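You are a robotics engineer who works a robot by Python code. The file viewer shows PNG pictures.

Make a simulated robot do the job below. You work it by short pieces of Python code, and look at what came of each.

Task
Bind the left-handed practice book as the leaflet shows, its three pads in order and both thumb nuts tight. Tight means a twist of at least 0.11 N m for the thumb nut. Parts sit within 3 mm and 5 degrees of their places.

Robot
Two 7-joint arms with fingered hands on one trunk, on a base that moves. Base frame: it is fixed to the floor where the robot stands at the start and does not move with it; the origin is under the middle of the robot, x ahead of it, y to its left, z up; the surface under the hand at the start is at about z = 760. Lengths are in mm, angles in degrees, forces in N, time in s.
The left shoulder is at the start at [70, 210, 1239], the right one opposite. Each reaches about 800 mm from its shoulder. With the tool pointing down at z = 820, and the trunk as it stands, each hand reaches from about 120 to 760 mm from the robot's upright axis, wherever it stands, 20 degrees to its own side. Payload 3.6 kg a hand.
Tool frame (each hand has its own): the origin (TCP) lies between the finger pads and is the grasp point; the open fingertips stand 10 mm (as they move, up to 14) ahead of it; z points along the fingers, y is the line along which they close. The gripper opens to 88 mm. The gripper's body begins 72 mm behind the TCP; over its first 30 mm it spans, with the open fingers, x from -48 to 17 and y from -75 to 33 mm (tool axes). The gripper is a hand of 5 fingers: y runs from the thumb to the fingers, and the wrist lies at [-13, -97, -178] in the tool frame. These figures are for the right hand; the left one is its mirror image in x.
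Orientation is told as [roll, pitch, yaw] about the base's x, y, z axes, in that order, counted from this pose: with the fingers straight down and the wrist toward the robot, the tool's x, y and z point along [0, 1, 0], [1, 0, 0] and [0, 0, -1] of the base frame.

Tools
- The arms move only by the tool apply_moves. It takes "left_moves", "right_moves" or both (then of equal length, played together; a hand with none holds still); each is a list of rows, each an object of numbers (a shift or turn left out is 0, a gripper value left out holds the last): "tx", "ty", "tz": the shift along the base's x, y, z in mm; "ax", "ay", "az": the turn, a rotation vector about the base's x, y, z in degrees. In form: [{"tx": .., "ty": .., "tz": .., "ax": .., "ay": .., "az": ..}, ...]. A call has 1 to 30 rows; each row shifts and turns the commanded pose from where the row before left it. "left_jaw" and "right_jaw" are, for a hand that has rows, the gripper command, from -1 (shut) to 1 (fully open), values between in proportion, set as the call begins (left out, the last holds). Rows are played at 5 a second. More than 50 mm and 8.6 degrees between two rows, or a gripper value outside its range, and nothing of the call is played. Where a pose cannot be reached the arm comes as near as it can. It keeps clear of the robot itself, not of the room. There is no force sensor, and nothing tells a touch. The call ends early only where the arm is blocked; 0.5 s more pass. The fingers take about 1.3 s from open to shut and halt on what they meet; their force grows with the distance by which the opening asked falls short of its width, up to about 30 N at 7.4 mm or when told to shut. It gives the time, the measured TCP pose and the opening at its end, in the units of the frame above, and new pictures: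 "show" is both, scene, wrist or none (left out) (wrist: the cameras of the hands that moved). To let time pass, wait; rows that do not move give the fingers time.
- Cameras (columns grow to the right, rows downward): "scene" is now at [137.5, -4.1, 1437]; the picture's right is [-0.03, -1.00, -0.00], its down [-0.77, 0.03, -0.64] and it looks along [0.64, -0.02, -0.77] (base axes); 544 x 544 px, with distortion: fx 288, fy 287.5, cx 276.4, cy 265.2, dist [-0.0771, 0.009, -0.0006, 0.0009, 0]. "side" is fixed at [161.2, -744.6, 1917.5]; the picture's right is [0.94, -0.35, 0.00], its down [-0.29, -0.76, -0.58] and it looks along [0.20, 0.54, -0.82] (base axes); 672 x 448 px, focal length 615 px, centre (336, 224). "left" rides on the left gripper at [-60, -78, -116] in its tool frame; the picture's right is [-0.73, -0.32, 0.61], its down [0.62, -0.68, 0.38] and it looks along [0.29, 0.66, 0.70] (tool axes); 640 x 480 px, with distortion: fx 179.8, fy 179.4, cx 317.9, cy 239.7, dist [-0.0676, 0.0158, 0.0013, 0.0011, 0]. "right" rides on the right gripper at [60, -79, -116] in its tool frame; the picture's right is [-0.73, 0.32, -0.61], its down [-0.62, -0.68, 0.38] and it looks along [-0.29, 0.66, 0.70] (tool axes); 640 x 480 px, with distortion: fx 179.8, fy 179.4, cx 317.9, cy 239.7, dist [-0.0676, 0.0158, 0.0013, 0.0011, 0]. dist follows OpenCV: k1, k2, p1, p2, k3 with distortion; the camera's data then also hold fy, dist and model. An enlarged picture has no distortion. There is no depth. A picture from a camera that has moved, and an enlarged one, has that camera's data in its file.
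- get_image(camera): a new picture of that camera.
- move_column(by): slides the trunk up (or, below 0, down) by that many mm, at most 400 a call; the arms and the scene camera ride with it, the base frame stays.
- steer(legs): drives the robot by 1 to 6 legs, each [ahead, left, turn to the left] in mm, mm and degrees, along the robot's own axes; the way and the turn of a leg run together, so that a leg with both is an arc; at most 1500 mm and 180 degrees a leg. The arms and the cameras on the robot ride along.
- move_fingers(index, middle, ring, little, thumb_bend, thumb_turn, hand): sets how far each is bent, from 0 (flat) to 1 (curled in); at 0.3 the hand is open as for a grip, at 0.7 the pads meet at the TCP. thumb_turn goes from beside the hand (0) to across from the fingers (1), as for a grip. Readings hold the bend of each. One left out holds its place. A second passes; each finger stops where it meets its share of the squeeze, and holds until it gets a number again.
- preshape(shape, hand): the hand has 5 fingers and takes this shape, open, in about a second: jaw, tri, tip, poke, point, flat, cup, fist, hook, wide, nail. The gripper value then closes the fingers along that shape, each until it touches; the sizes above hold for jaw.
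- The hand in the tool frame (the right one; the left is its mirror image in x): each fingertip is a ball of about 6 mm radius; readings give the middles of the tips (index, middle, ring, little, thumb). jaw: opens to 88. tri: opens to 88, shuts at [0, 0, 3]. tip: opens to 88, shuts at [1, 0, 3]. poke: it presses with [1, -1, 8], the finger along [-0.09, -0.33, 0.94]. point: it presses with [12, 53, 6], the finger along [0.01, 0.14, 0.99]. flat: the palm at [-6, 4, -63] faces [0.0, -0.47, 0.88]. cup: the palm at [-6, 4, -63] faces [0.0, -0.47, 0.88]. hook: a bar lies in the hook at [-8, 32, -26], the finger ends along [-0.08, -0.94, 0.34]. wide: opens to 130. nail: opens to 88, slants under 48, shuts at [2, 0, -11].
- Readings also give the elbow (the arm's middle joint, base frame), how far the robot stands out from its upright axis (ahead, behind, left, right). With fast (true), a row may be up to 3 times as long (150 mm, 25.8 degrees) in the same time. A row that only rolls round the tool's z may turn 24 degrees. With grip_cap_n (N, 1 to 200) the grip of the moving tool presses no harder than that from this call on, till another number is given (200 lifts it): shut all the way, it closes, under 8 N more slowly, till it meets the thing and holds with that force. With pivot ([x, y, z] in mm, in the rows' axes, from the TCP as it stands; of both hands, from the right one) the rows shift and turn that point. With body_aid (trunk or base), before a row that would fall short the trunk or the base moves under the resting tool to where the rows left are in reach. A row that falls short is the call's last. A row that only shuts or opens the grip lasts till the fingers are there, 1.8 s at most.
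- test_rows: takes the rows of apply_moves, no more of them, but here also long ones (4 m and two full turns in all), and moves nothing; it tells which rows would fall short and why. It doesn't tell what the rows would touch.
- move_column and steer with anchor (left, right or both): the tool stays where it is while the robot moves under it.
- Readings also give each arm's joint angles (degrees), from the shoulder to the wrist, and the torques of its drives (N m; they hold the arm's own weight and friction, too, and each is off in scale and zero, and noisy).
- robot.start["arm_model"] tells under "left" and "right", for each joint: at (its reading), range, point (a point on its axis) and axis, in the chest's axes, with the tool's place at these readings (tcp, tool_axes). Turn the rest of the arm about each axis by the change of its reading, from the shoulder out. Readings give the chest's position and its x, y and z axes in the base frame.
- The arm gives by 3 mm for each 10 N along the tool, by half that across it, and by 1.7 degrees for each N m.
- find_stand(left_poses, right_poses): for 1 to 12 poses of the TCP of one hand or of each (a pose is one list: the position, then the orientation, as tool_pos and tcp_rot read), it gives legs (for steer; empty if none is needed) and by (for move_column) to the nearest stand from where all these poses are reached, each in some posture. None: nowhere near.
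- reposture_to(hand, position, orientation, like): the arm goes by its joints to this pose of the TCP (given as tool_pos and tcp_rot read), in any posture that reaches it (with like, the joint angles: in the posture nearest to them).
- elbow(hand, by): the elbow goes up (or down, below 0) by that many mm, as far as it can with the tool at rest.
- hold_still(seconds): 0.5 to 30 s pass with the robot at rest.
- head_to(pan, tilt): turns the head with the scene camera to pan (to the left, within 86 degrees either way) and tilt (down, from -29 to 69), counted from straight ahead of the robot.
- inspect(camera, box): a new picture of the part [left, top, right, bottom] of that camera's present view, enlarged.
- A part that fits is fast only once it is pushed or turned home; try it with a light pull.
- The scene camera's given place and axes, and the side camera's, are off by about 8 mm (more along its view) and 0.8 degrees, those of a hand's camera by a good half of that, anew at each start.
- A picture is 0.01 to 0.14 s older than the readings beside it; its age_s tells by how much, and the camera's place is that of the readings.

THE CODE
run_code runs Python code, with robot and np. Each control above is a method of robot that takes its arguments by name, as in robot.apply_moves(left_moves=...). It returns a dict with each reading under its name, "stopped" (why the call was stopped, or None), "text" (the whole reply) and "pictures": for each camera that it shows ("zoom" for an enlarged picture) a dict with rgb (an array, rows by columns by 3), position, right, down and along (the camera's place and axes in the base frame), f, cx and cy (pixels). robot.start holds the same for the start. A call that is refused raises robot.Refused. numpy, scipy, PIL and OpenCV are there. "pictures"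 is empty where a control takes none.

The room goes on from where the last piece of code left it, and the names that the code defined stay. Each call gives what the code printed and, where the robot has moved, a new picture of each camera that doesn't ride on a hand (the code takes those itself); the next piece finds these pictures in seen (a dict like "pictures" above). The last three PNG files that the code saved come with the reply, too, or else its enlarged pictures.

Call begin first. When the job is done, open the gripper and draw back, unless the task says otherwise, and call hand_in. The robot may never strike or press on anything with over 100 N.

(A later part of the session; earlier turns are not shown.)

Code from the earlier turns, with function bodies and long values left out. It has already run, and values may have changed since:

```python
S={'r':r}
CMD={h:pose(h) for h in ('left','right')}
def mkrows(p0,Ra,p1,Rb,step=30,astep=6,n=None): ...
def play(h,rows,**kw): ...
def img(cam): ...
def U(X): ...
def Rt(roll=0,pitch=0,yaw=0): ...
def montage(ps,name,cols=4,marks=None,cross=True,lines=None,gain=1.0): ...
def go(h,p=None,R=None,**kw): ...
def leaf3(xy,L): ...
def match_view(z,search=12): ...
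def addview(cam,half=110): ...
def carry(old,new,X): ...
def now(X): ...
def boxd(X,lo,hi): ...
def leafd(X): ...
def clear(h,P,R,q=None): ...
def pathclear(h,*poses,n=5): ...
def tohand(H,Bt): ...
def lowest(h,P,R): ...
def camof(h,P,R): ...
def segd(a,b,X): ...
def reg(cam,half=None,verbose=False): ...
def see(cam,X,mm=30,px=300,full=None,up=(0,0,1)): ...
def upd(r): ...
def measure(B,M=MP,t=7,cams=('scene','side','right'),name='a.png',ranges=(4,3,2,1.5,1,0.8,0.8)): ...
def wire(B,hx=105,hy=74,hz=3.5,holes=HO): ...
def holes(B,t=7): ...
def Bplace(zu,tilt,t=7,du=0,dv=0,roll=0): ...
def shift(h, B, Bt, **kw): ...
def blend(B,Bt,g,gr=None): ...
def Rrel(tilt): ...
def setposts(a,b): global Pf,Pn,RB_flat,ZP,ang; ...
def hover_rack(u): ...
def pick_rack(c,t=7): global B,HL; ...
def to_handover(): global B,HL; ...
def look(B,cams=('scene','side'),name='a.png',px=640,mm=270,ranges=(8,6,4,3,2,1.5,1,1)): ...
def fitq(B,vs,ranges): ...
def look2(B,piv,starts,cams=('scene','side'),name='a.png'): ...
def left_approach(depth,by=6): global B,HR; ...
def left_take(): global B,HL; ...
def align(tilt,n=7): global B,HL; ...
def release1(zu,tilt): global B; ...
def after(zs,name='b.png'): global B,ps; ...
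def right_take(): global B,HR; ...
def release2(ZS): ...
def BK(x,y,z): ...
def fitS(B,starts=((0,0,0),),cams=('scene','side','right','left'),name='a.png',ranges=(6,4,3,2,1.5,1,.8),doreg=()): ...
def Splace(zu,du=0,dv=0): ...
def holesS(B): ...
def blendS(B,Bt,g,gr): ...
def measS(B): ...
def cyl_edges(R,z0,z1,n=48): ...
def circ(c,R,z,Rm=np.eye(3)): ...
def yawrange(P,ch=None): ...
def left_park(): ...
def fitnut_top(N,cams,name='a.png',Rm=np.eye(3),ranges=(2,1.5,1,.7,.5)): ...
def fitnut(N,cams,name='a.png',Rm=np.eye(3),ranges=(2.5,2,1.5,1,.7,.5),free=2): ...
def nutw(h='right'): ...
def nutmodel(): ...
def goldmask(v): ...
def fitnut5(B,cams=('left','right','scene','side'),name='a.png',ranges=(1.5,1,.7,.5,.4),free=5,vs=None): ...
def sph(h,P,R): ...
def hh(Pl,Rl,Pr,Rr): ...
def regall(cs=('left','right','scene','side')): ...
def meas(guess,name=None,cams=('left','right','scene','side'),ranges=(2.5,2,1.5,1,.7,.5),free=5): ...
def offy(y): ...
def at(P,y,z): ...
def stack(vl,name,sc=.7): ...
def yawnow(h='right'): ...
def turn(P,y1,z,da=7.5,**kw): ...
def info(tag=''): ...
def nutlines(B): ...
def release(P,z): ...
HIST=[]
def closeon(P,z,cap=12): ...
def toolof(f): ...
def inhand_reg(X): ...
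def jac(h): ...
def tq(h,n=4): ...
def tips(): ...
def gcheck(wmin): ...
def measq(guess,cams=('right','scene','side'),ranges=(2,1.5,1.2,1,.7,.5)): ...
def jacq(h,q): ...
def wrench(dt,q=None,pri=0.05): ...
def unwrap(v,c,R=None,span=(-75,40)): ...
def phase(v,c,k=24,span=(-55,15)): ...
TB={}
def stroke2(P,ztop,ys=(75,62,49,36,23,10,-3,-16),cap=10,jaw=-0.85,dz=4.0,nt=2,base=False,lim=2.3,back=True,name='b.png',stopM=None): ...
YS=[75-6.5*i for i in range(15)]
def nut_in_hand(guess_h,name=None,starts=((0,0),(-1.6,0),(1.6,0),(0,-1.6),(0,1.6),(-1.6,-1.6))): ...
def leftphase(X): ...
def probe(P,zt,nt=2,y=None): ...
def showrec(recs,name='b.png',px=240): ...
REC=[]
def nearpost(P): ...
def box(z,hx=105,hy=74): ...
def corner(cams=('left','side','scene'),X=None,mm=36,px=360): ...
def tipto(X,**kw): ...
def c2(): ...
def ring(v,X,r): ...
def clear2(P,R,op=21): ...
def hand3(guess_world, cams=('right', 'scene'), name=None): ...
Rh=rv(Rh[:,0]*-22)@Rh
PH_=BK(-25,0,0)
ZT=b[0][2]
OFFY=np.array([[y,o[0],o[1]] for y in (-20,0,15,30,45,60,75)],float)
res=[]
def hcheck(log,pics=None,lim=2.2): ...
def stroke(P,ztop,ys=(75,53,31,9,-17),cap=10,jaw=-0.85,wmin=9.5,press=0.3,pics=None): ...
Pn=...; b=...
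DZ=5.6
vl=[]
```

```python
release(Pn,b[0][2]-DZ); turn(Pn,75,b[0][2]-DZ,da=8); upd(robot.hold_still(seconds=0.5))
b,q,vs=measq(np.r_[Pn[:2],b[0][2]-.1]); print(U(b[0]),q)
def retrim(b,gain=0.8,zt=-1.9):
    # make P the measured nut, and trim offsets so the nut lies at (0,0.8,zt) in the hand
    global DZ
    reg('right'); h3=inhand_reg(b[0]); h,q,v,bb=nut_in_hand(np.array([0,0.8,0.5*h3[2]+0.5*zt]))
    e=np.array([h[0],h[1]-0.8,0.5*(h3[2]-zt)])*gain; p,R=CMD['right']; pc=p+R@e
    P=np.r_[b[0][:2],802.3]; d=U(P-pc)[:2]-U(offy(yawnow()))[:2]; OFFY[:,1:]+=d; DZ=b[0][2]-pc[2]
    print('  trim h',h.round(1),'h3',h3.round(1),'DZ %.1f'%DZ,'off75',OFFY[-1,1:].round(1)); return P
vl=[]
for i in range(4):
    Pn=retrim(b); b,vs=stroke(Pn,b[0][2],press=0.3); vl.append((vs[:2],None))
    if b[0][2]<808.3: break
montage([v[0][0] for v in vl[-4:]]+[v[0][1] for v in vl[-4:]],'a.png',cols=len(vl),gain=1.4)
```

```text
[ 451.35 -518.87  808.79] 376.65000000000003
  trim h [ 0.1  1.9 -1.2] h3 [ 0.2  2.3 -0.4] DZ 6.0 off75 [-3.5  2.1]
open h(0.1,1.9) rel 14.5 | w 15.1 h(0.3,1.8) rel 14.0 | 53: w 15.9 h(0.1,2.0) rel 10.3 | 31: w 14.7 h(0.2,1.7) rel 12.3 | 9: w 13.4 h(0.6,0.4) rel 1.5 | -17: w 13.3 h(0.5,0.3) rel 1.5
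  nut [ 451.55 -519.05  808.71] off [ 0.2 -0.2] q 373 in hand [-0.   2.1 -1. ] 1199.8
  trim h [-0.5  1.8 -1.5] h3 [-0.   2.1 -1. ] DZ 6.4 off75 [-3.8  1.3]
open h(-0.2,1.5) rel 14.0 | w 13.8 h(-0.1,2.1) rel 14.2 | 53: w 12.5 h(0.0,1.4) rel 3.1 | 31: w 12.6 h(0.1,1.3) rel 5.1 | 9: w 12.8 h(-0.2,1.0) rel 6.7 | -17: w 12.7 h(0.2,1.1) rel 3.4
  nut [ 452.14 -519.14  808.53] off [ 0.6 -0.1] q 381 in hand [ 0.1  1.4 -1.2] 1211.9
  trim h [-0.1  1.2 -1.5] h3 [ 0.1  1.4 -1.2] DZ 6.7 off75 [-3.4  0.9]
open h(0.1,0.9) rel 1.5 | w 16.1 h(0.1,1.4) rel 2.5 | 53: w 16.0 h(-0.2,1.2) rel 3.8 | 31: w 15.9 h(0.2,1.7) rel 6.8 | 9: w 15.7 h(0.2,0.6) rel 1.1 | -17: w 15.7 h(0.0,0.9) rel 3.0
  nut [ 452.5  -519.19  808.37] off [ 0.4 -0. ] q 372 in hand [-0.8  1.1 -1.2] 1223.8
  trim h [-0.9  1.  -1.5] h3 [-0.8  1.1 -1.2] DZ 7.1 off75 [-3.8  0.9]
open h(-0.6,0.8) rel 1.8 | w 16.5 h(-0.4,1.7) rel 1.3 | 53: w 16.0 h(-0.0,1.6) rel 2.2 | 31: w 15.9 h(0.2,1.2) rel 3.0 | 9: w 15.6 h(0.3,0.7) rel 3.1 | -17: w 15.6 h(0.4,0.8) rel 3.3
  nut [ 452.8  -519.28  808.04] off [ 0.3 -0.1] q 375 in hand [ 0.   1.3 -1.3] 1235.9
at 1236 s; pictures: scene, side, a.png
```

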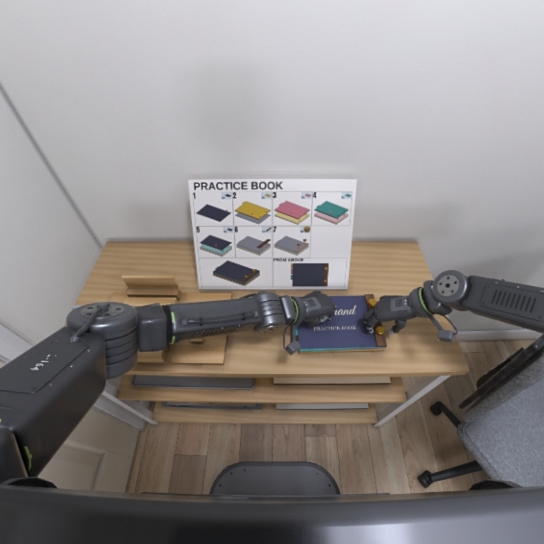

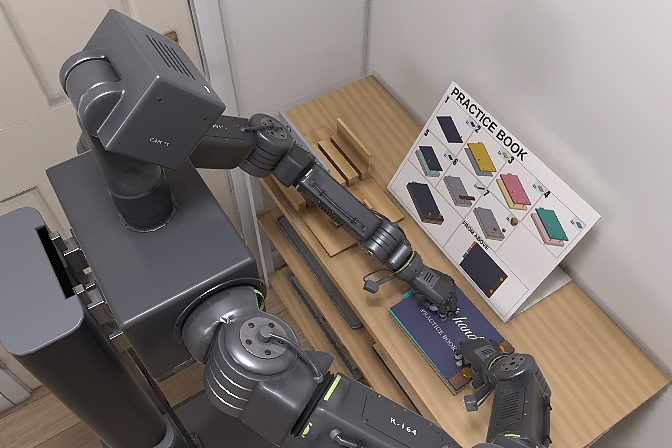

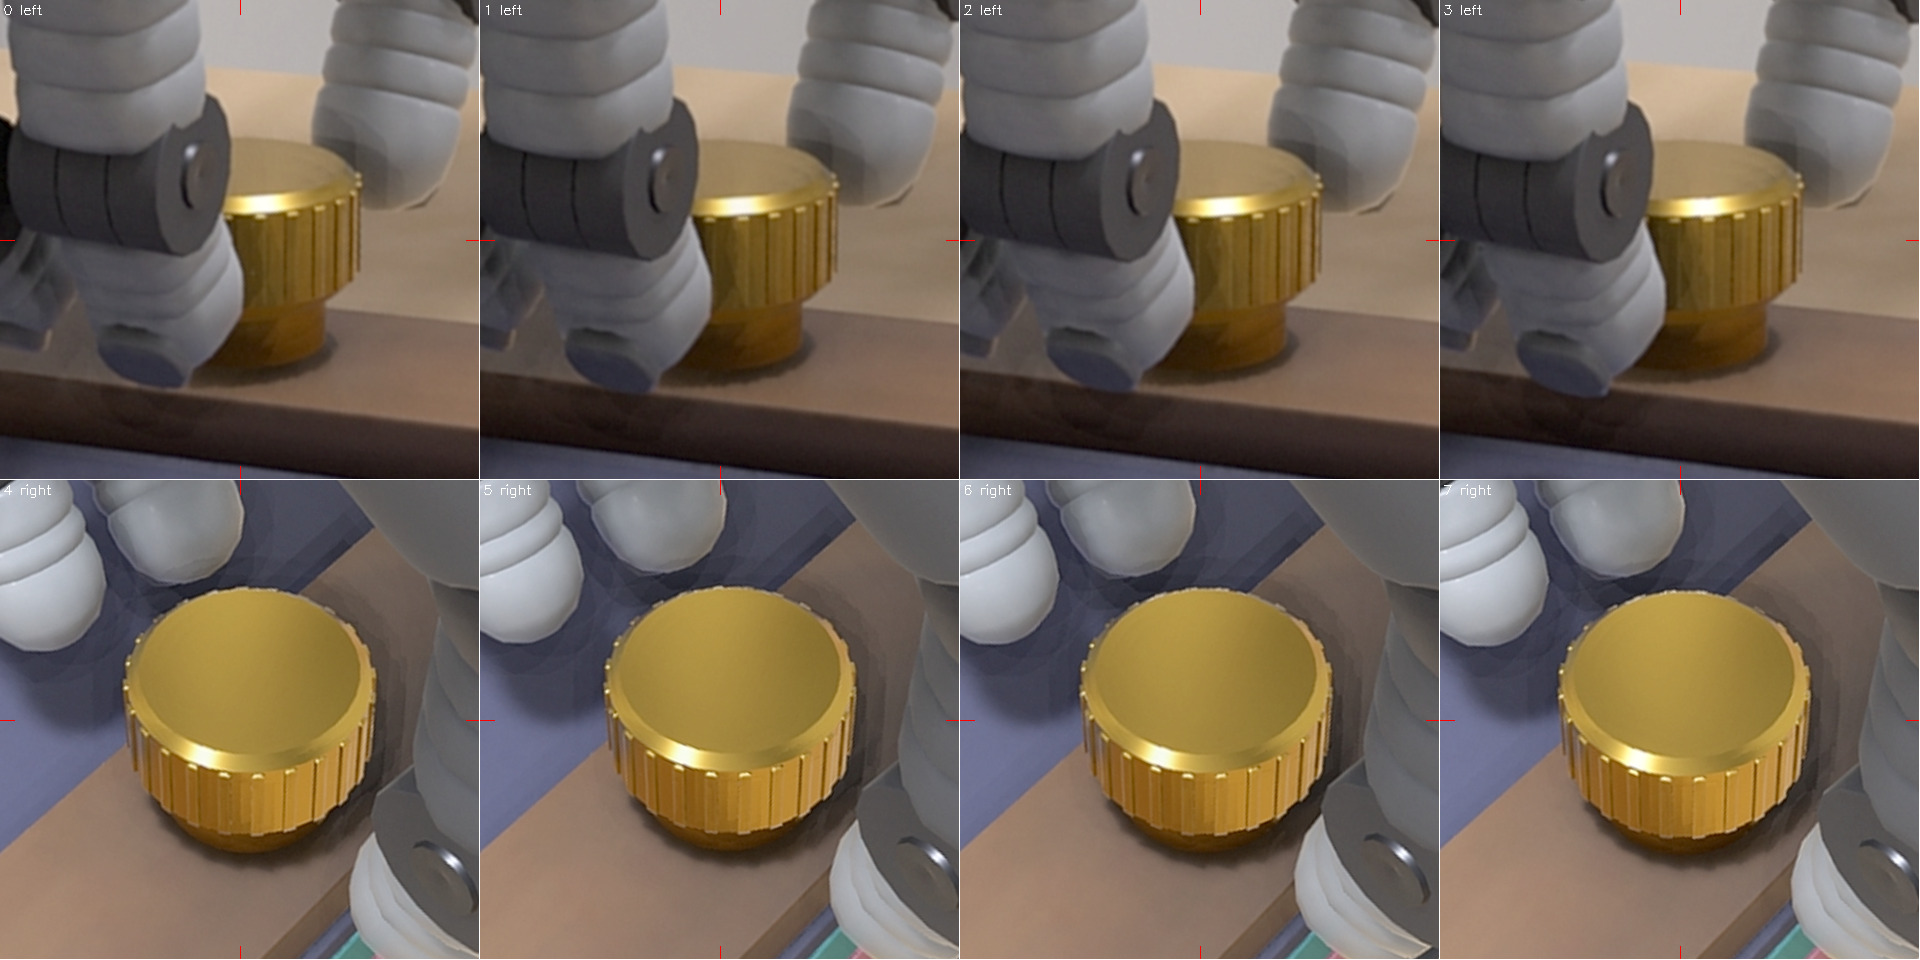

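```python
Pn=retrim(b,zt=-1.3); ZT=b[0][2]
TBF=dict(TB)
def baseline(P,zt,ys):
    TB.clear()
    for y in ys:
        turn(P,y,zt-DZ-0.2); TB[y]=tq('right',3)
    turn(P,ys[0],zt-DZ,da=8); upd(robot.hold_still(seconds=0.5))
baseline(Pn,ZT,YS)
def probe(P,zt,nt=2,left=True):
    y=round(yawnow(),1); t=tq('right',nt); h,q,v,bb=nut_in_hand(np.array([0,0.7,-1.6])); ph,s=phase(v,bb[0]); R=toolof(img('right'))[1]; yw=np.degrees(np.arctan2(R[1,1],R[0,1]))
    ks=sorted(TB); base=np.array([np.interp(y,ks,[TB[k][j] for k in ks]) for j in range(7)]); w=wrench(t-base)
    i,m,th=tips()
    print('%5.1f w %4.1f h(%4.1f,%4.1f) q%d ph %4.1f rel %4.1f s%.1f'%(y,S['r']['right_grip_width'],h[0],h[1],q,ph,(ph-yw)%15,s),'F %s Mz %.3f'%(w[:3].round(1),w[5]),'thumb x %.1f'%th[0])
    REC.append(dict(y=y,v=v,bb=bb,vl=see('left',np.r_[P[:2],zt-6],40,480),w=w,h=h,ph=ph,rel=(ph-yw)%15,s=s)); return h,w
def tstroke(P,zt,ys,cap,jaw,wmin,slipmax=12,Mstop=0.3,lim=1.9):
    REC.clear(); p,R=at(P,ys[0],zt-DZ); play('right',mkrows(*CMD['right'],p,R,n=2)); h0,w=probe(P,zt,1)
    if abs(h0[0])>1.2: print('not centred'); return False
    play('right',[dict(tx=0)],right_jaw=jaw,grip_cap_n=cap); h,w=probe(P,zt); slip=0; turned=0
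    try:
        for y0,y in zip(ys[:-1],ys[1:]):
            turn(P,y,zt-DZ-0.2); h,w=probe(P,zt); st_=y0-y
            d=(REC[-1]['rel']-REC[-2]['rel']-st_/2+7.5)%15-7.5+st_/2; slip+=d; turned+=st_-d
            if abs(h[0]+0.2)>lim or S['r']['right_grip_width']<wmin: print('off centre'); break
            if slip>slipmax: print('slipping'); break
            if w[5]<-Mstop: print('twist reached'); break
    finally:
        release(P,zt-DZ)
    print('turned %.0f slip %.0f'%(turned,slip)); return True
def back(P,zt,y=75):
    turn(P,y,zt-DZ,da=8); upd(robot.hold_still(seconds=0.5)); b,q,vs=measq(np.r_[P[:2],zt-0.1],cams=('right','scene','side') if y>65 else ('right','scene')); print('nut',U(b[0]).round(2),round(q)); assert q>200; return b
b=back(Pn,ZT); Pn=retrim(b,zt=-1.3)
tstroke(Pn,ZT,YS,14,-0.88,8,slipmax=18); showrec(REC[1:]); b=back(Pn,ZT)
```

```text
trim h [-0.1  1.5 -1.3] h3 [ 0.   1.3 -1.3] DZ 6.9 off75 [-3.7  0.4]
nut [ 452.72 -519.29  807.95] 381
  trim h [-0.9  0.6 -1. ] h3 [-0.7  0.7 -0.8] DZ 7.1 off75 [-4.5  0.7]
 75.0 w 33.6 h( 0.7, 0.8) q119 ph 14.1 rel  1.5 s0.6 F [ 0.3 -0.3  0.3] Mz -0.012 thumb x 0.0
 75.0 w 13.3 h( 0.4, 0.9) q109 ph 14.0 rel  1.4 s0.7 F [0.7 0.2 0.3] Mz -0.034 thumb x 0.3
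 68.5 w 12.3 h( 0.2, 0.9) q107 ph 12.0 rel  5.8 s0.7 F [ 1.5  1.1 -0.7] Mz 0.022 thumb x -1.2
 62.0 w 12.7 h( 0.6, 0.1) q102 ph  6.0 rel  6.1 s0.7 F [0.1 0.7 0.6] Mz -0.025 thumb x -1.2
 55.5 w 12.7 h( 0.4, 0.4) q110 ph 13.3 rel  5.4 s0.7 F [ 0.4  1.3 -0.8] Mz -0.024 thumb x -0.5
 49.0 w 12.5 h( 0.9, 0.6) q108 ph  5.0 rel  3.4 s0.7 F [ 1.2  0.7 -0.9] Mz -0.039 thumb x 0.0
 42.5 w 11.2 h( 0.1, 0.4) q107 ph 14.1 rel  3.8 s0.7 F [ 1.8  0.2 -1.4] Mz 0.005 thumb x -1.0
 36.0 w 11.2 h( 0.3, 0.3) q107 ph  6.2 rel  2.6 s0.7 F [ 1.2 -0.9 -0.7] Mz -0.002 thumb x -0.6
 29.5 w 10.8 h( 0.3, 0.4) q103 ph  0.2 rel  3.0 s0.7 F [ 1.9 -0.7 -1.3] Mz 0.012 thumb x -0.6
 23.0 w 11.7 h( 0.4, 0.6) q105 ph 13.3 rel  7.4 s0.6 F [ 2.2  0.4 -0. ] Mz 0.018 thumb x -1.5
 16.5 w 12.0 h( 0.1, 0.2) q102 ph  4.1 rel  5.1 s0.7 F [1.6 1.1 1.6] Mz -0.032 thumb x -1.5
 10.0 w 12.1 h(-0.1, 0.5) q103 ph 12.6 rel  5.0 s0.7 F [ 1.6  1.5 -0.6] Mz -0.013 thumb x -0.7
  3.5 w 12.0 h(-0.1, 0.3) q104 ph  6.7 rel  5.5 s0.7 F [1.1 2.1 0.9] Mz 0.014 thumb x -0.4
 -3.0 w 12.0 h( 0.3,-0.3) q112 ph  1.1 rel  6.5 s0.7 F [0.7 0.6 2.1] Mz -0.008 thumb x -1.3
 -9.5 w 12.1 h( 0.2, 0.5) q103 ph  3.4 rel  0.3 s0.6 F [0.9 0.8 1.2] Mz -0.002 thumb x 1.4
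-16.0 w 11.5 h( 0.2, 0.6) q106 ph  2.0 rel  5.3 s0.7 F [ 2.2 -0.8 -0.2] Mz 0.033 thumb x -2.1
slipping
turned 72 slip 19
nut [ 453.12 -519.25  807.9 ] 360
at 1310 s; pictures: scene, side, b.png
```

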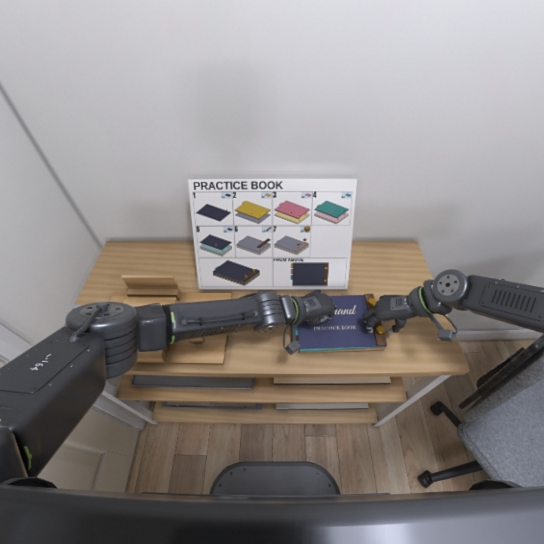

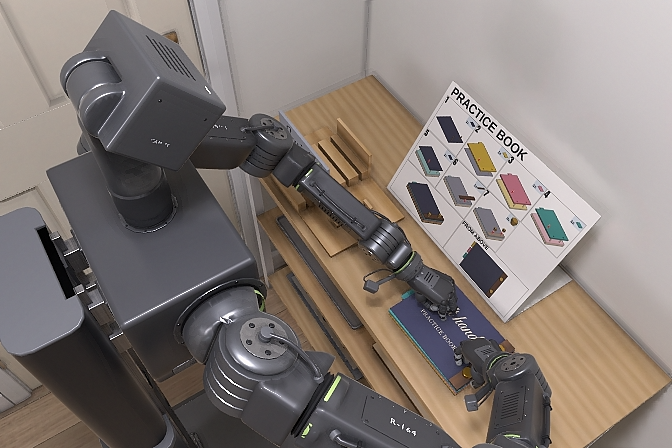

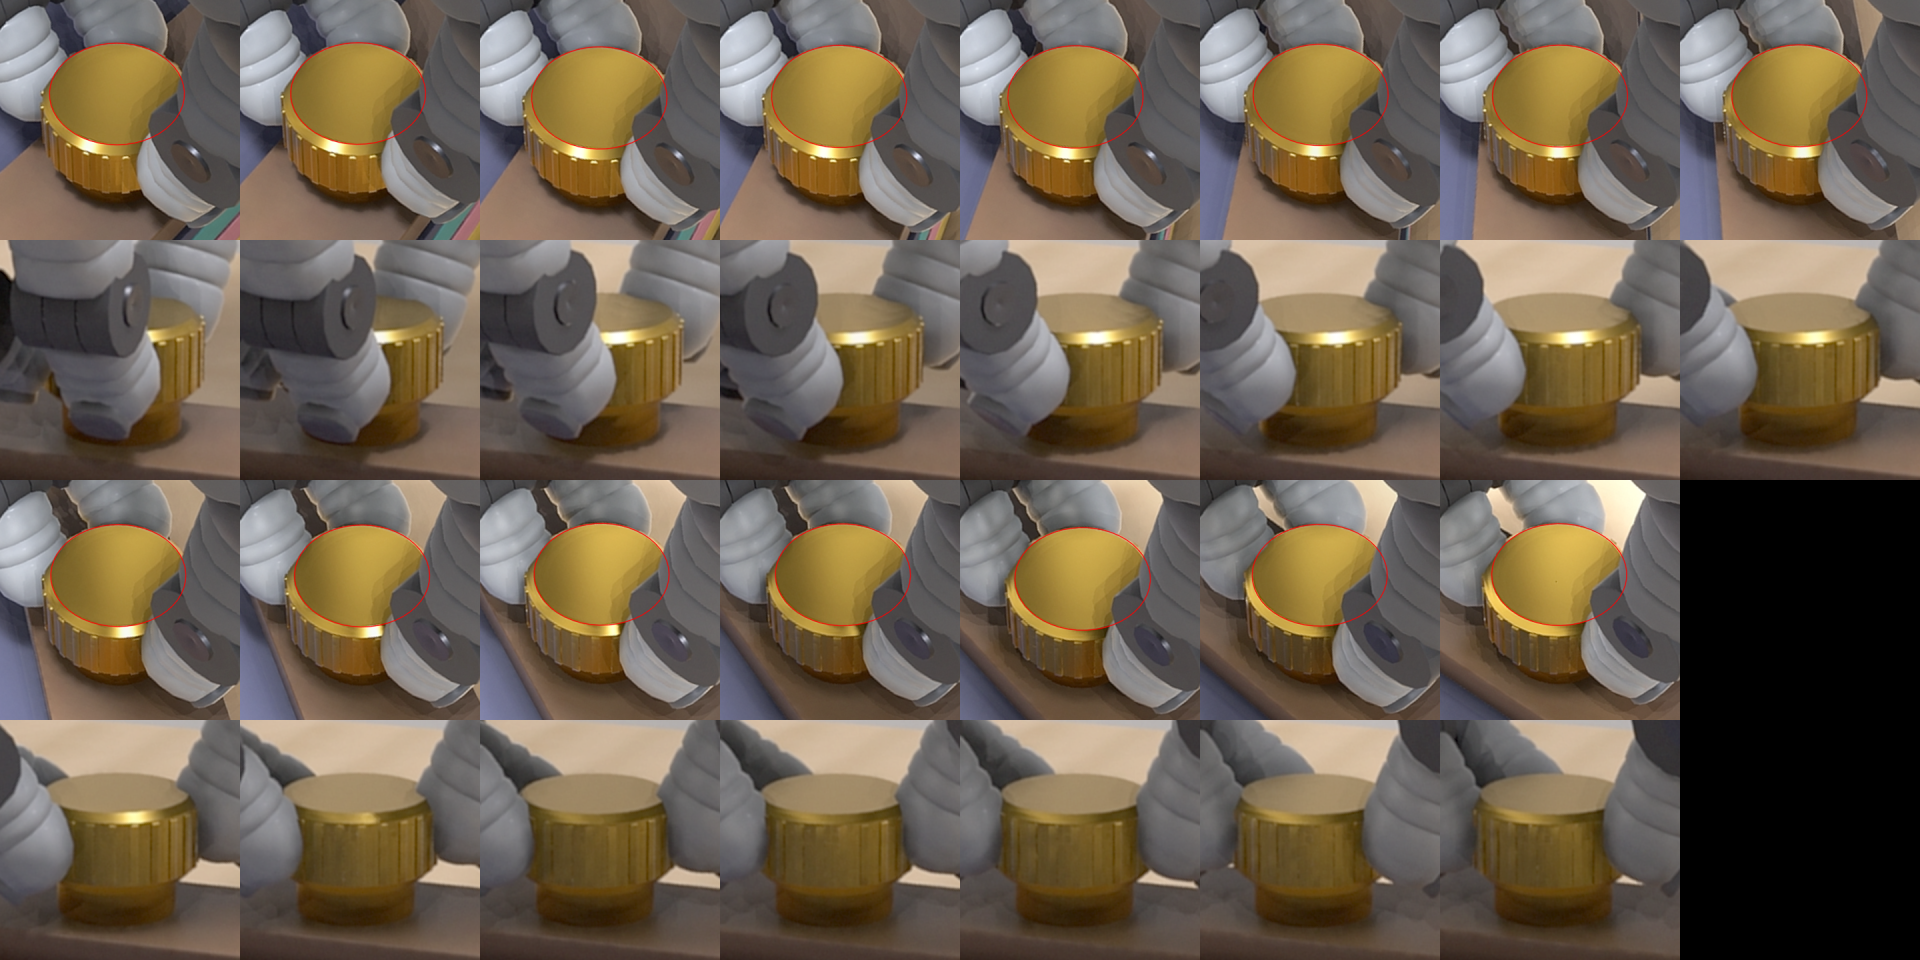

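```python
ZT=b[0][2]; Pn=retrim(b,zt=-1.3)
tstroke(Pn,ZT,YS,14,-0.88,8,slipmax=25); b=back(Pn,ZT)
reg('scene'); montage([see('scene',BK(40,0,787),200,700),see('left',b[0]-[0,0,8],40,700)],'a.png',gain=1.3)
```

```text
trim h [-0.1  0.9 -1.3] h3 [ 0.7  0.7 -1.3] DZ 6.9 off75 [-4.2  0.7]
 75.0 w 33.2 h( 0.2, 0.7) q119 ph  2.8 rel  5.2 s0.6 F [0.1 0.4 0.2] Mz 0.001 thumb x -0.5
 75.0 w 11.0 h( 0.0, 1.0) q104 ph  3.1 rel  5.5 s0.7 F [0.4 0.9 0.5] Mz 0.014 thumb x 0.7
 68.5 w 10.7 h( 0.0, 0.8) q103 ph  0.0 rel  8.9 s0.7 F [ 0.7  1.6 -1.4] Mz 0.005 thumb x -1.1
 62.0 w 10.7 h( 0.0, 0.6) q107 ph  9.0 rel  9.4 s0.7 F [0.7 1.7 1.3] Mz 0.013 thumb x -0.7
 55.5 w 10.6 h( 0.2, 1.5) q102 ph  4.3 rel 11.1 s0.7 F [-1.6  2.5 -1. ] Mz -0.090 thumb x -0.7
 49.0 w 10.3 h( 0.2, 0.3) q108 ph  6.7 rel  5.0 s0.7 F [ 1.5  0.3 -0.6] Mz -0.063 thumb x -0.7
 42.5 w  9.3 h( 0.1, 0.6) q107 ph  3.8 rel  8.8 s0.7 F [ 2.4 -1.7 -0.5] Mz -0.070 thumb x -0.7
 36.0 w  9.9 h(-0.1, 0.7) q105 ph 14.1 rel 10.7 s0.7 F [ 1.9 -1.  -0.7] Mz -0.003 thumb x -1.1
 29.5 w 10.0 h( 0.0, 0.8) q105 ph  7.5 rel 10.4 s0.7 F [ 2.  -0.8 -0.9] Mz -0.031 thumb x -1.1
 23.0 w 10.0 h( 0.1, 0.6) q106 ph  1.0 rel 10.5 s0.6 F [1.5 1.5 1.4] Mz -0.037 thumb x -1.1
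 16.5 w  9.9 h( 0.0, 0.3) q104 ph  9.3 rel 10.1 s0.7 F [3.3 1.8 2.1] Mz -0.031 thumb x -1.1
 10.0 w  9.7 h(-0.1, 0.5) q106 ph  3.5 rel 11.1 s0.7 F [2.3 1.3 1.2] Mz 0.017 thumb x -1.1
  3.5 w  9.6 h(-0.3, 0.6) q106 ph  0.6 rel 14.4 s0.7 F [2.5 1.3 1.2] Mz -0.034 thumb x -2.1
 -3.0 w 10.4 h(-0.0, 0.8) q111 ph  5.9 rel 11.4 s0.7 F [1.9 1.4 1.9] Mz -0.063 thumb x -0.7
 -9.5 w  9.8 h(-0.1, 0.7) q113 ph  1.7 rel 13.8 s0.7 F [ 1.9 -0.8 -0.7] Mz -0.035 thumb x -0.8
-16.0 w  9.9 h( 0.7, 0.8) q112 ph  0.4 rel  3.8 s0.7 F [1.6 2.2 1. ] Mz -0.050 thumb x -0.9
slipping
turned 63 slip 28
nut [ 453.89 -519.26  807.91] 367
at 1344 s; pictures: scene, side, a.png
```

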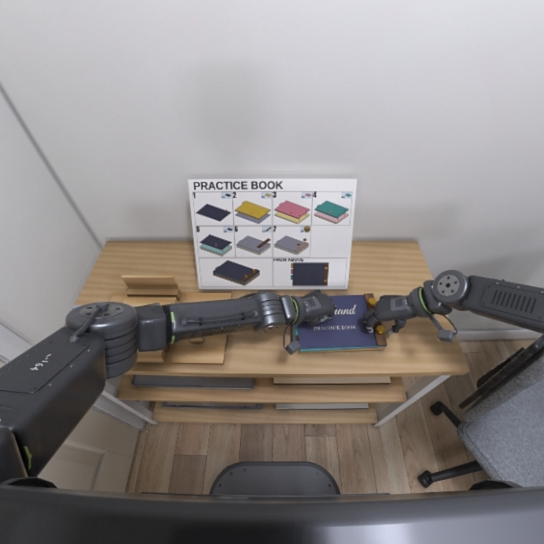

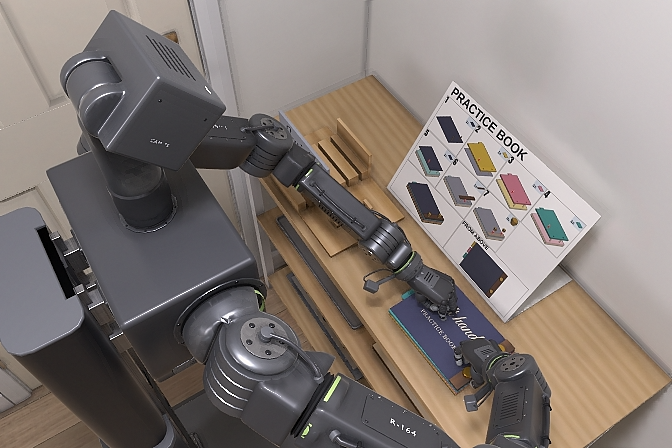

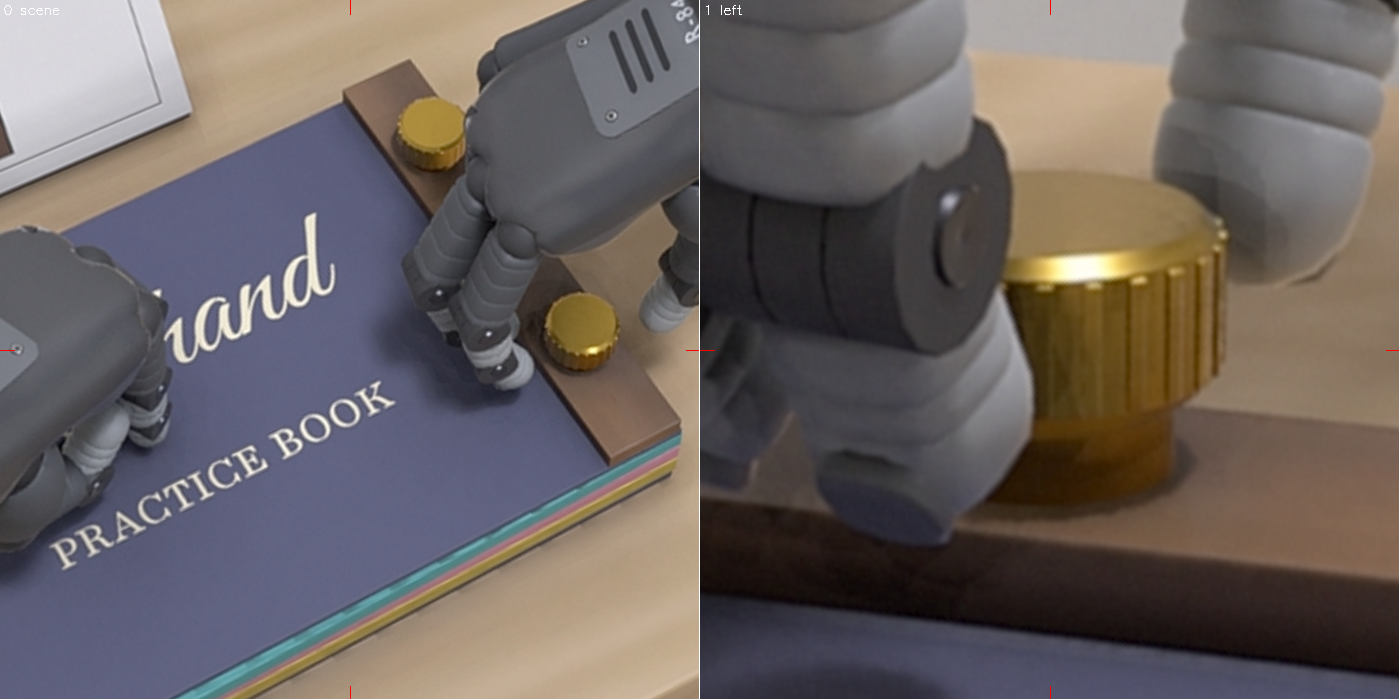

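```python
ZT=min(b[0][2],807.8); Pn=retrim(b,zt=-1.3); OFFY[:4,1]+=0.4
tstroke(Pn,ZT,YS,18,-0.92,7,slipmax=25); b=back(Pn,ZT)
reg('scene'); montage([see('scene',BK(40,0,787),200,700),see('left',b[0]-[0,0,8],40,700)],'a.png',gain=1.3)
```

```text
trim h [-1.2  1.  -1.4] h3 [-0.5  1.  -1.5] DZ 6.8 off75 [-4.3  0.7]
 75.0 w 33.2 h( 0.0, 0.5) q121 ph  1.4 rel  3.8 s0.7 F [ 0.2 -0.4 -0.1] Mz -0.032 thumb x -0.2
 75.0 w 11.3 h( 0.4, 0.7) q107 ph  0.9 rel  3.3 s0.6 F [-2.1  0.6  0.9] Mz -0.030 thumb x -1.4
 68.5 w 10.8 h( 0.3, 0.4) q107 ph 13.5 rel  7.4 s0.6 F [0.4 1.5 1.6] Mz 0.001 thumb x -2.0
 62.0 w 10.7 h( 0.5, 0.7) q105 ph  5.8 rel  6.1 s0.7 F [-1.4  2.6  2.4] Mz -0.085 thumb x -0.5
 55.5 w 10.9 h( 1.5, 0.5) q112 ph  0.4 rel  7.1 s0.7 F [-1.1  2.3  2.3] Mz -0.139 thumb x -0.5
 49.0 w 10.7 h( 1.0, 0.6) q109 ph 11.9 rel 10.1 s0.7 F [-0.9  2.5  1.3] Mz -0.112 thumb x -2.0
 42.5 w 10.7 h( 1.1, 0.7) q106 ph  5.9 rel 10.8 s0.7 F [-0.1  2.3  2.1] Mz -0.117 thumb x -2.0
 36.0 w 10.5 h( 1.1, 0.7) q114 ph  1.3 rel 12.7 s0.7 F [-0.3  2.7  2.1] Mz -0.028 thumb x -2.0
 29.5 w 10.3 h( 1.8, 0.8) q109 ph 10.8 rel 13.9 s0.7 F [-0.5  2.7  0.6] Mz -0.134 thumb x -1.0
off centre
turned 35 slip 11
nut [ 453.45 -518.94  807.72] 378
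at 1366 s; pictures: scene, side, a.png
```

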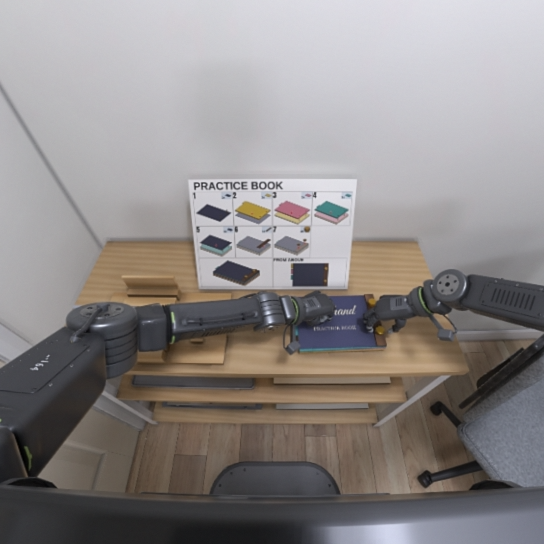

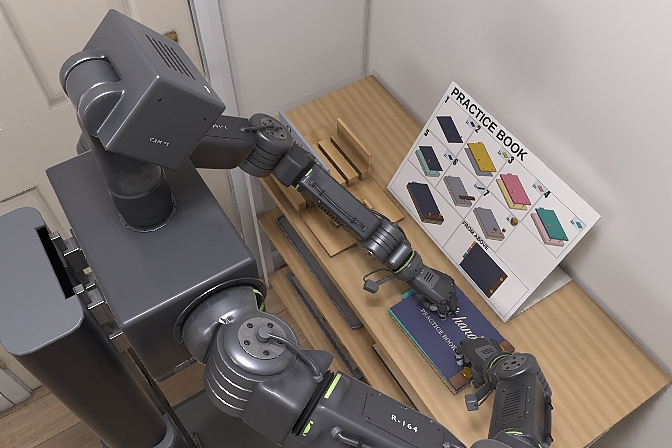

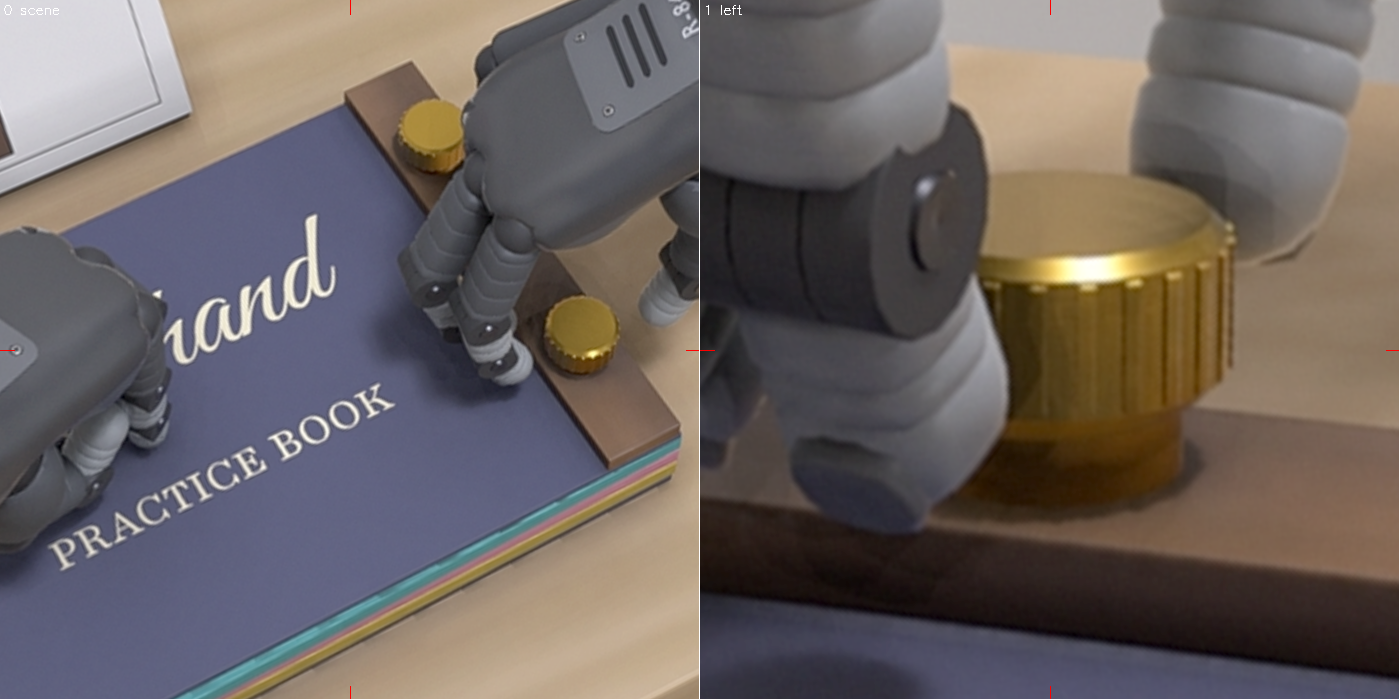

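```python
def retrim(b,gain=0.8,zt=-1.9,xb=0.0):
    global DZ
    reg('right'); h3=inhand_reg(b[0]); h,q,v,bb=nut_in_hand(np.array([0,0.8,0.5*h3[2]+0.5*zt]))
    e=np.array([h[0]-xb,h[1]-0.8,0.5*(h3[2]-zt)])*gain; p,R=CMD['right']; pc=p+R@e
    P=np.r_[b[0][:2],802.3]; d=U(P-pc)[:2]-U(offy(yawnow()))[:2]; OFFY[:,1:]+=d; DZ=b[0][2]-pc[2]
    print('  trim h',h.round(1),'h3',h3.round(1),'DZ %.1f'%DZ,'off75',OFFY[-1,1:].round(1)); return P
ZT=807.6
for i in range(2):
    Pn=retrim(b,zt=-1.4,xb=-0.5)
    tstroke(Pn,ZT,[75,70,65,60,55,50],24,-0.97,5,slipmax=14,lim=1.6,Mstop=0.25); b=back(Pn,ZT)
showrec(REC)
```

```text
trim h [ 1.1  1.  -1.1] h3 [ 1.3  1.1 -0.8] DZ 7.0 off75 [-3.5  0.6]
 75.0 w 34.6 h( 0.3, 1.0) q122 ph 11.3 rel 14.1 s0.6 F [-0.2 -0.1 -0.1] Mz -0.039 thumb x -0.5
 75.0 w 12.5 h(-0.9, 2.3) q104 ph 11.9 rel 14.5 s0.6 F [-1.3  1.6  1.6] Mz 0.008 thumb x -1.8
 70.0 w 11.5 h(-0.7, 1.3) q108 ph  9.0 rel  1.4 s0.6 F [0.4 1.5 1. ] Mz -0.061 thumb x -2.9
 65.0 w  9.7 h( 1.2, 1.0) q108 ph  7.4 rel  5.0 s0.7 F [-1.8  3.   1.9] Mz -0.041 thumb x -2.9
 60.0 w 10.8 h( 1.3, 1.6) q97 ph 14.4 rel  1.8 s0.7 F [-1.1  4.2  1.5] Mz -0.131 thumb x 3.0
 55.0 w 10.1 h( 0.9, 1.3) q110 ph  1.1 rel  8.9 s0.7 F [-0.4  4.6  0.8] Mz -0.029 thumb x -1.4
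 50.0 w 10.1 h( 0.7, 1.1) q109 ph  0.8 rel 13.4 s0.7 F [1.4 1.8 0.4] Mz 0.032 thumb x -2.5
turned 11 slip 14
nut [ 453.12 -518.69  807.66] 363
  trim h [ 0.5  0.8 -1. ] h3 [ 0.5  0.9 -0.6] DZ 7.4 off75 [-3.1  0.6]
 75.0 w 33.0 h(-0.2, 0.3) q121 ph  1.0 rel  3.5 s0.6 F [-0.1 -0.1  0.4] Mz -0.003 thumb x -0.4
 75.0 w 10.6 h( 0.5, 2.1) q98 ph  5.7 rel  8.4 s0.6 F [-3.2  0.6 -0.1] Mz 0.045 thumb x 2.1
 70.0 w 10.4 h(-0.2, 1.1) q98 ph  1.3 rel  8.9 s0.6 F [-1.2  1.2 -1.6] Mz 0.013 thumb x 0.4
 65.0 w 11.0 h(-0.2, 2.4) q94 ph  7.4 rel  4.7 s0.3 F [ 2.1  2.4 -0.1] Mz -0.052 thumb x 0.0
 60.0 w  9.9 h(-0.2, 1.3) q105 ph  0.1 rel  2.3 s0.6 F [0.1 2.2 1.1] Mz -0.075 thumb x 0.0
 55.0 w 11.0 h( 0.3, 0.5) q95 ph  7.5 rel 14.8 s0.7 F [-1.7  3.   2.3] Mz -0.086 thumb x 1.2
 50.0 w 10.6 h( 1.1, 0.9) q105 ph  7.9 rel  5.2 s0.7 F [-2.4  3.2  1.3] Mz -0.091 thumb x 1.1
turned 28 slip -3
nut [ 452.42 -518.5   807.61] 374
at 1398 s; pictures: scene, side, b.png
```

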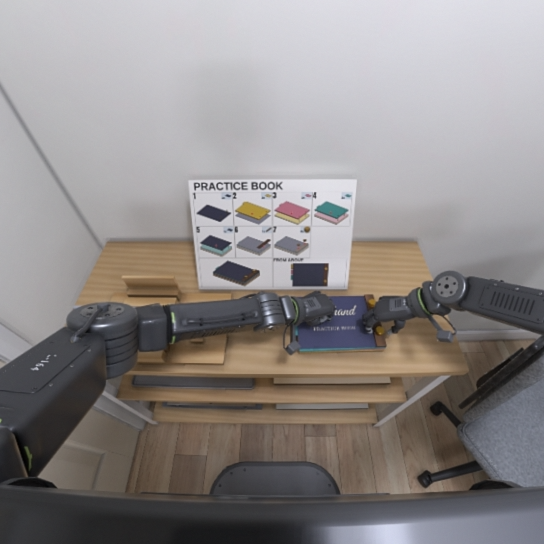

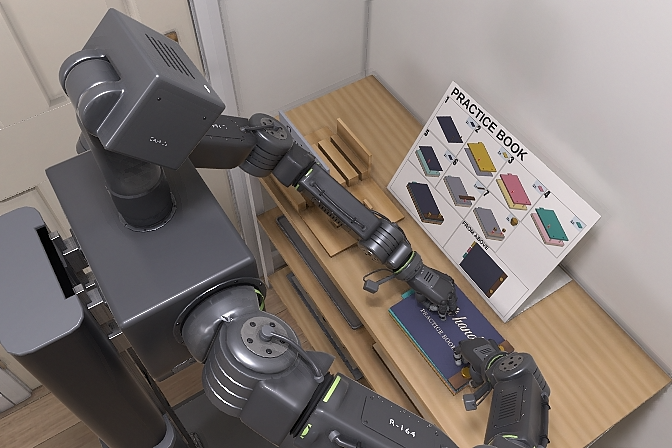

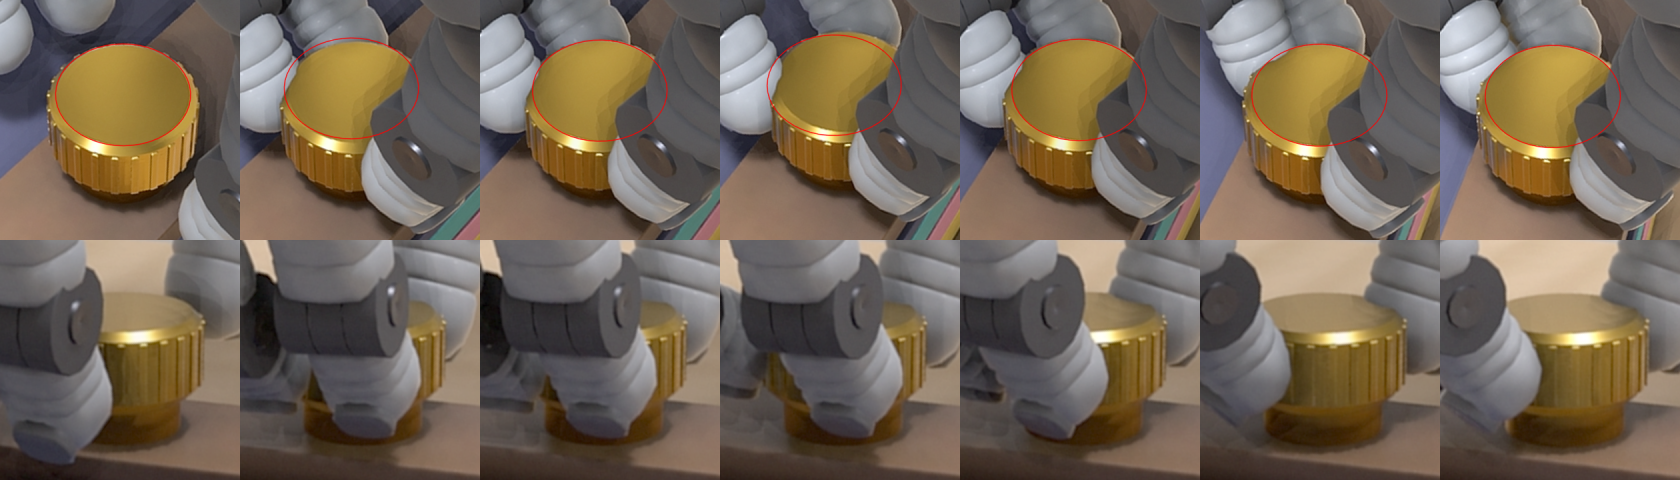

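```python
def tight(P,zt,ys,cap=30,nt=3,dlim=1.5):
    REC.clear(); p,R=at(P,ys[0],zt-DZ); play('right',mkrows(*CMD['right'],p,R,n=2)); h0,w0=probe(P,zt,2)
    if abs(h0[0]+0.3)>1.0: print('not centred'); return None
    play('right',[dict(tx=0)],right_jaw=-1.0,grip_cap_n=cap); h1,w=probe(P,zt,nt)
    try:
        for y in ys[1:]:
            turn(P,y,zt-DZ-0.1); h,w=probe(P,zt,nt)
            if h[0]>1.4 or h[0]<-2.6 or S['r']['right_grip_width']<3.5: print('off centre'); break
    finally:
        release(P,zt-DZ)
    h,w1=probe(P,zt,3); ph=np.array([r['ph'] for r in REC]); d=(np.diff(ph)+10.5)%15-10.5
    print('steps',d.round(1),'net %.1f'%d.sum(),'Mz rel. to open',np.array([r['w'][5]-w1[5] for r in REC[1:-1]]).round(2)); return d.sum()
Pn=retrim(b,zt=-3.6,xb=-0.4,gain=1.0); play('right',mkrows(*CMD['right'],*at(Pn,75,ZT-DZ),n=2)); b=back(Pn,ZT); Pn=retrim(b,zt=-2.8,xb=-0.4)
tight(Pn,ZT,[75,70,65,60,55]); showrec(REC); b=back(Pn,ZT)
```

```text
trim h [ 0.3 -0.3 -2.3] h3 [-0.2  0.4 -1. ] DZ 8.7 off75 [-2.8  1.7]
nut [ 452.44 -518.52  807.71] 358
  trim h [-1.2  1.8 -2.9] h3 [-0.9  1.7 -3. ] DZ 8.7 off75 [-3.6  1.1]
 75.0 w 33.8 h(-1.2, 1.5) q123 ph  7.5 rel 10.2 s0.7 F [-0.1  0.2  0.1] Mz -0.030 thumb x 0.2
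 75.0 w  9.9 h( 1.4, 1.3) q88 ph  2.6 rel  5.2 s0.5 F [-5.7  1.9  2.5] Mz -0.005 thumb x 0.5
 70.0 w  9.6 h( 0.2, 0.9) q83 ph 11.8 rel  4.5 s0.3 F [-4.5  1.2  2.6] Mz -0.050 thumb x 0.1
 65.0 w  8.4 h( 0.9, 2.6) q76 ph  8.5 rel  5.7 s0.3 F [-2.9  4.7  2. ] Mz -0.078 thumb x 0.8
 60.0 w  6.6 h( 2.0, 1.0) q77 ph  4.3 rel  6.7 s0.4 F [ 0.5 10.6 -2. ] Mz -0.161 thumb x 1.0
off centre
 60.0 w 33.4 h( 2.1, 0.6) q122 ph  7.5 rel 10.0 s0.7 F [-0.2  0.1  0.2] Mz -0.045 thumb x -0.2
steps [-5.  -5.7 -3.3 -4.2  3.2] net -15.1 Mz rel. to open [ 0.04 -0.   -0.03 -0.12]
nut [ 451.52 -518.21  808.07] 315
at 1417 s; pictures: scene, side, b.png
```

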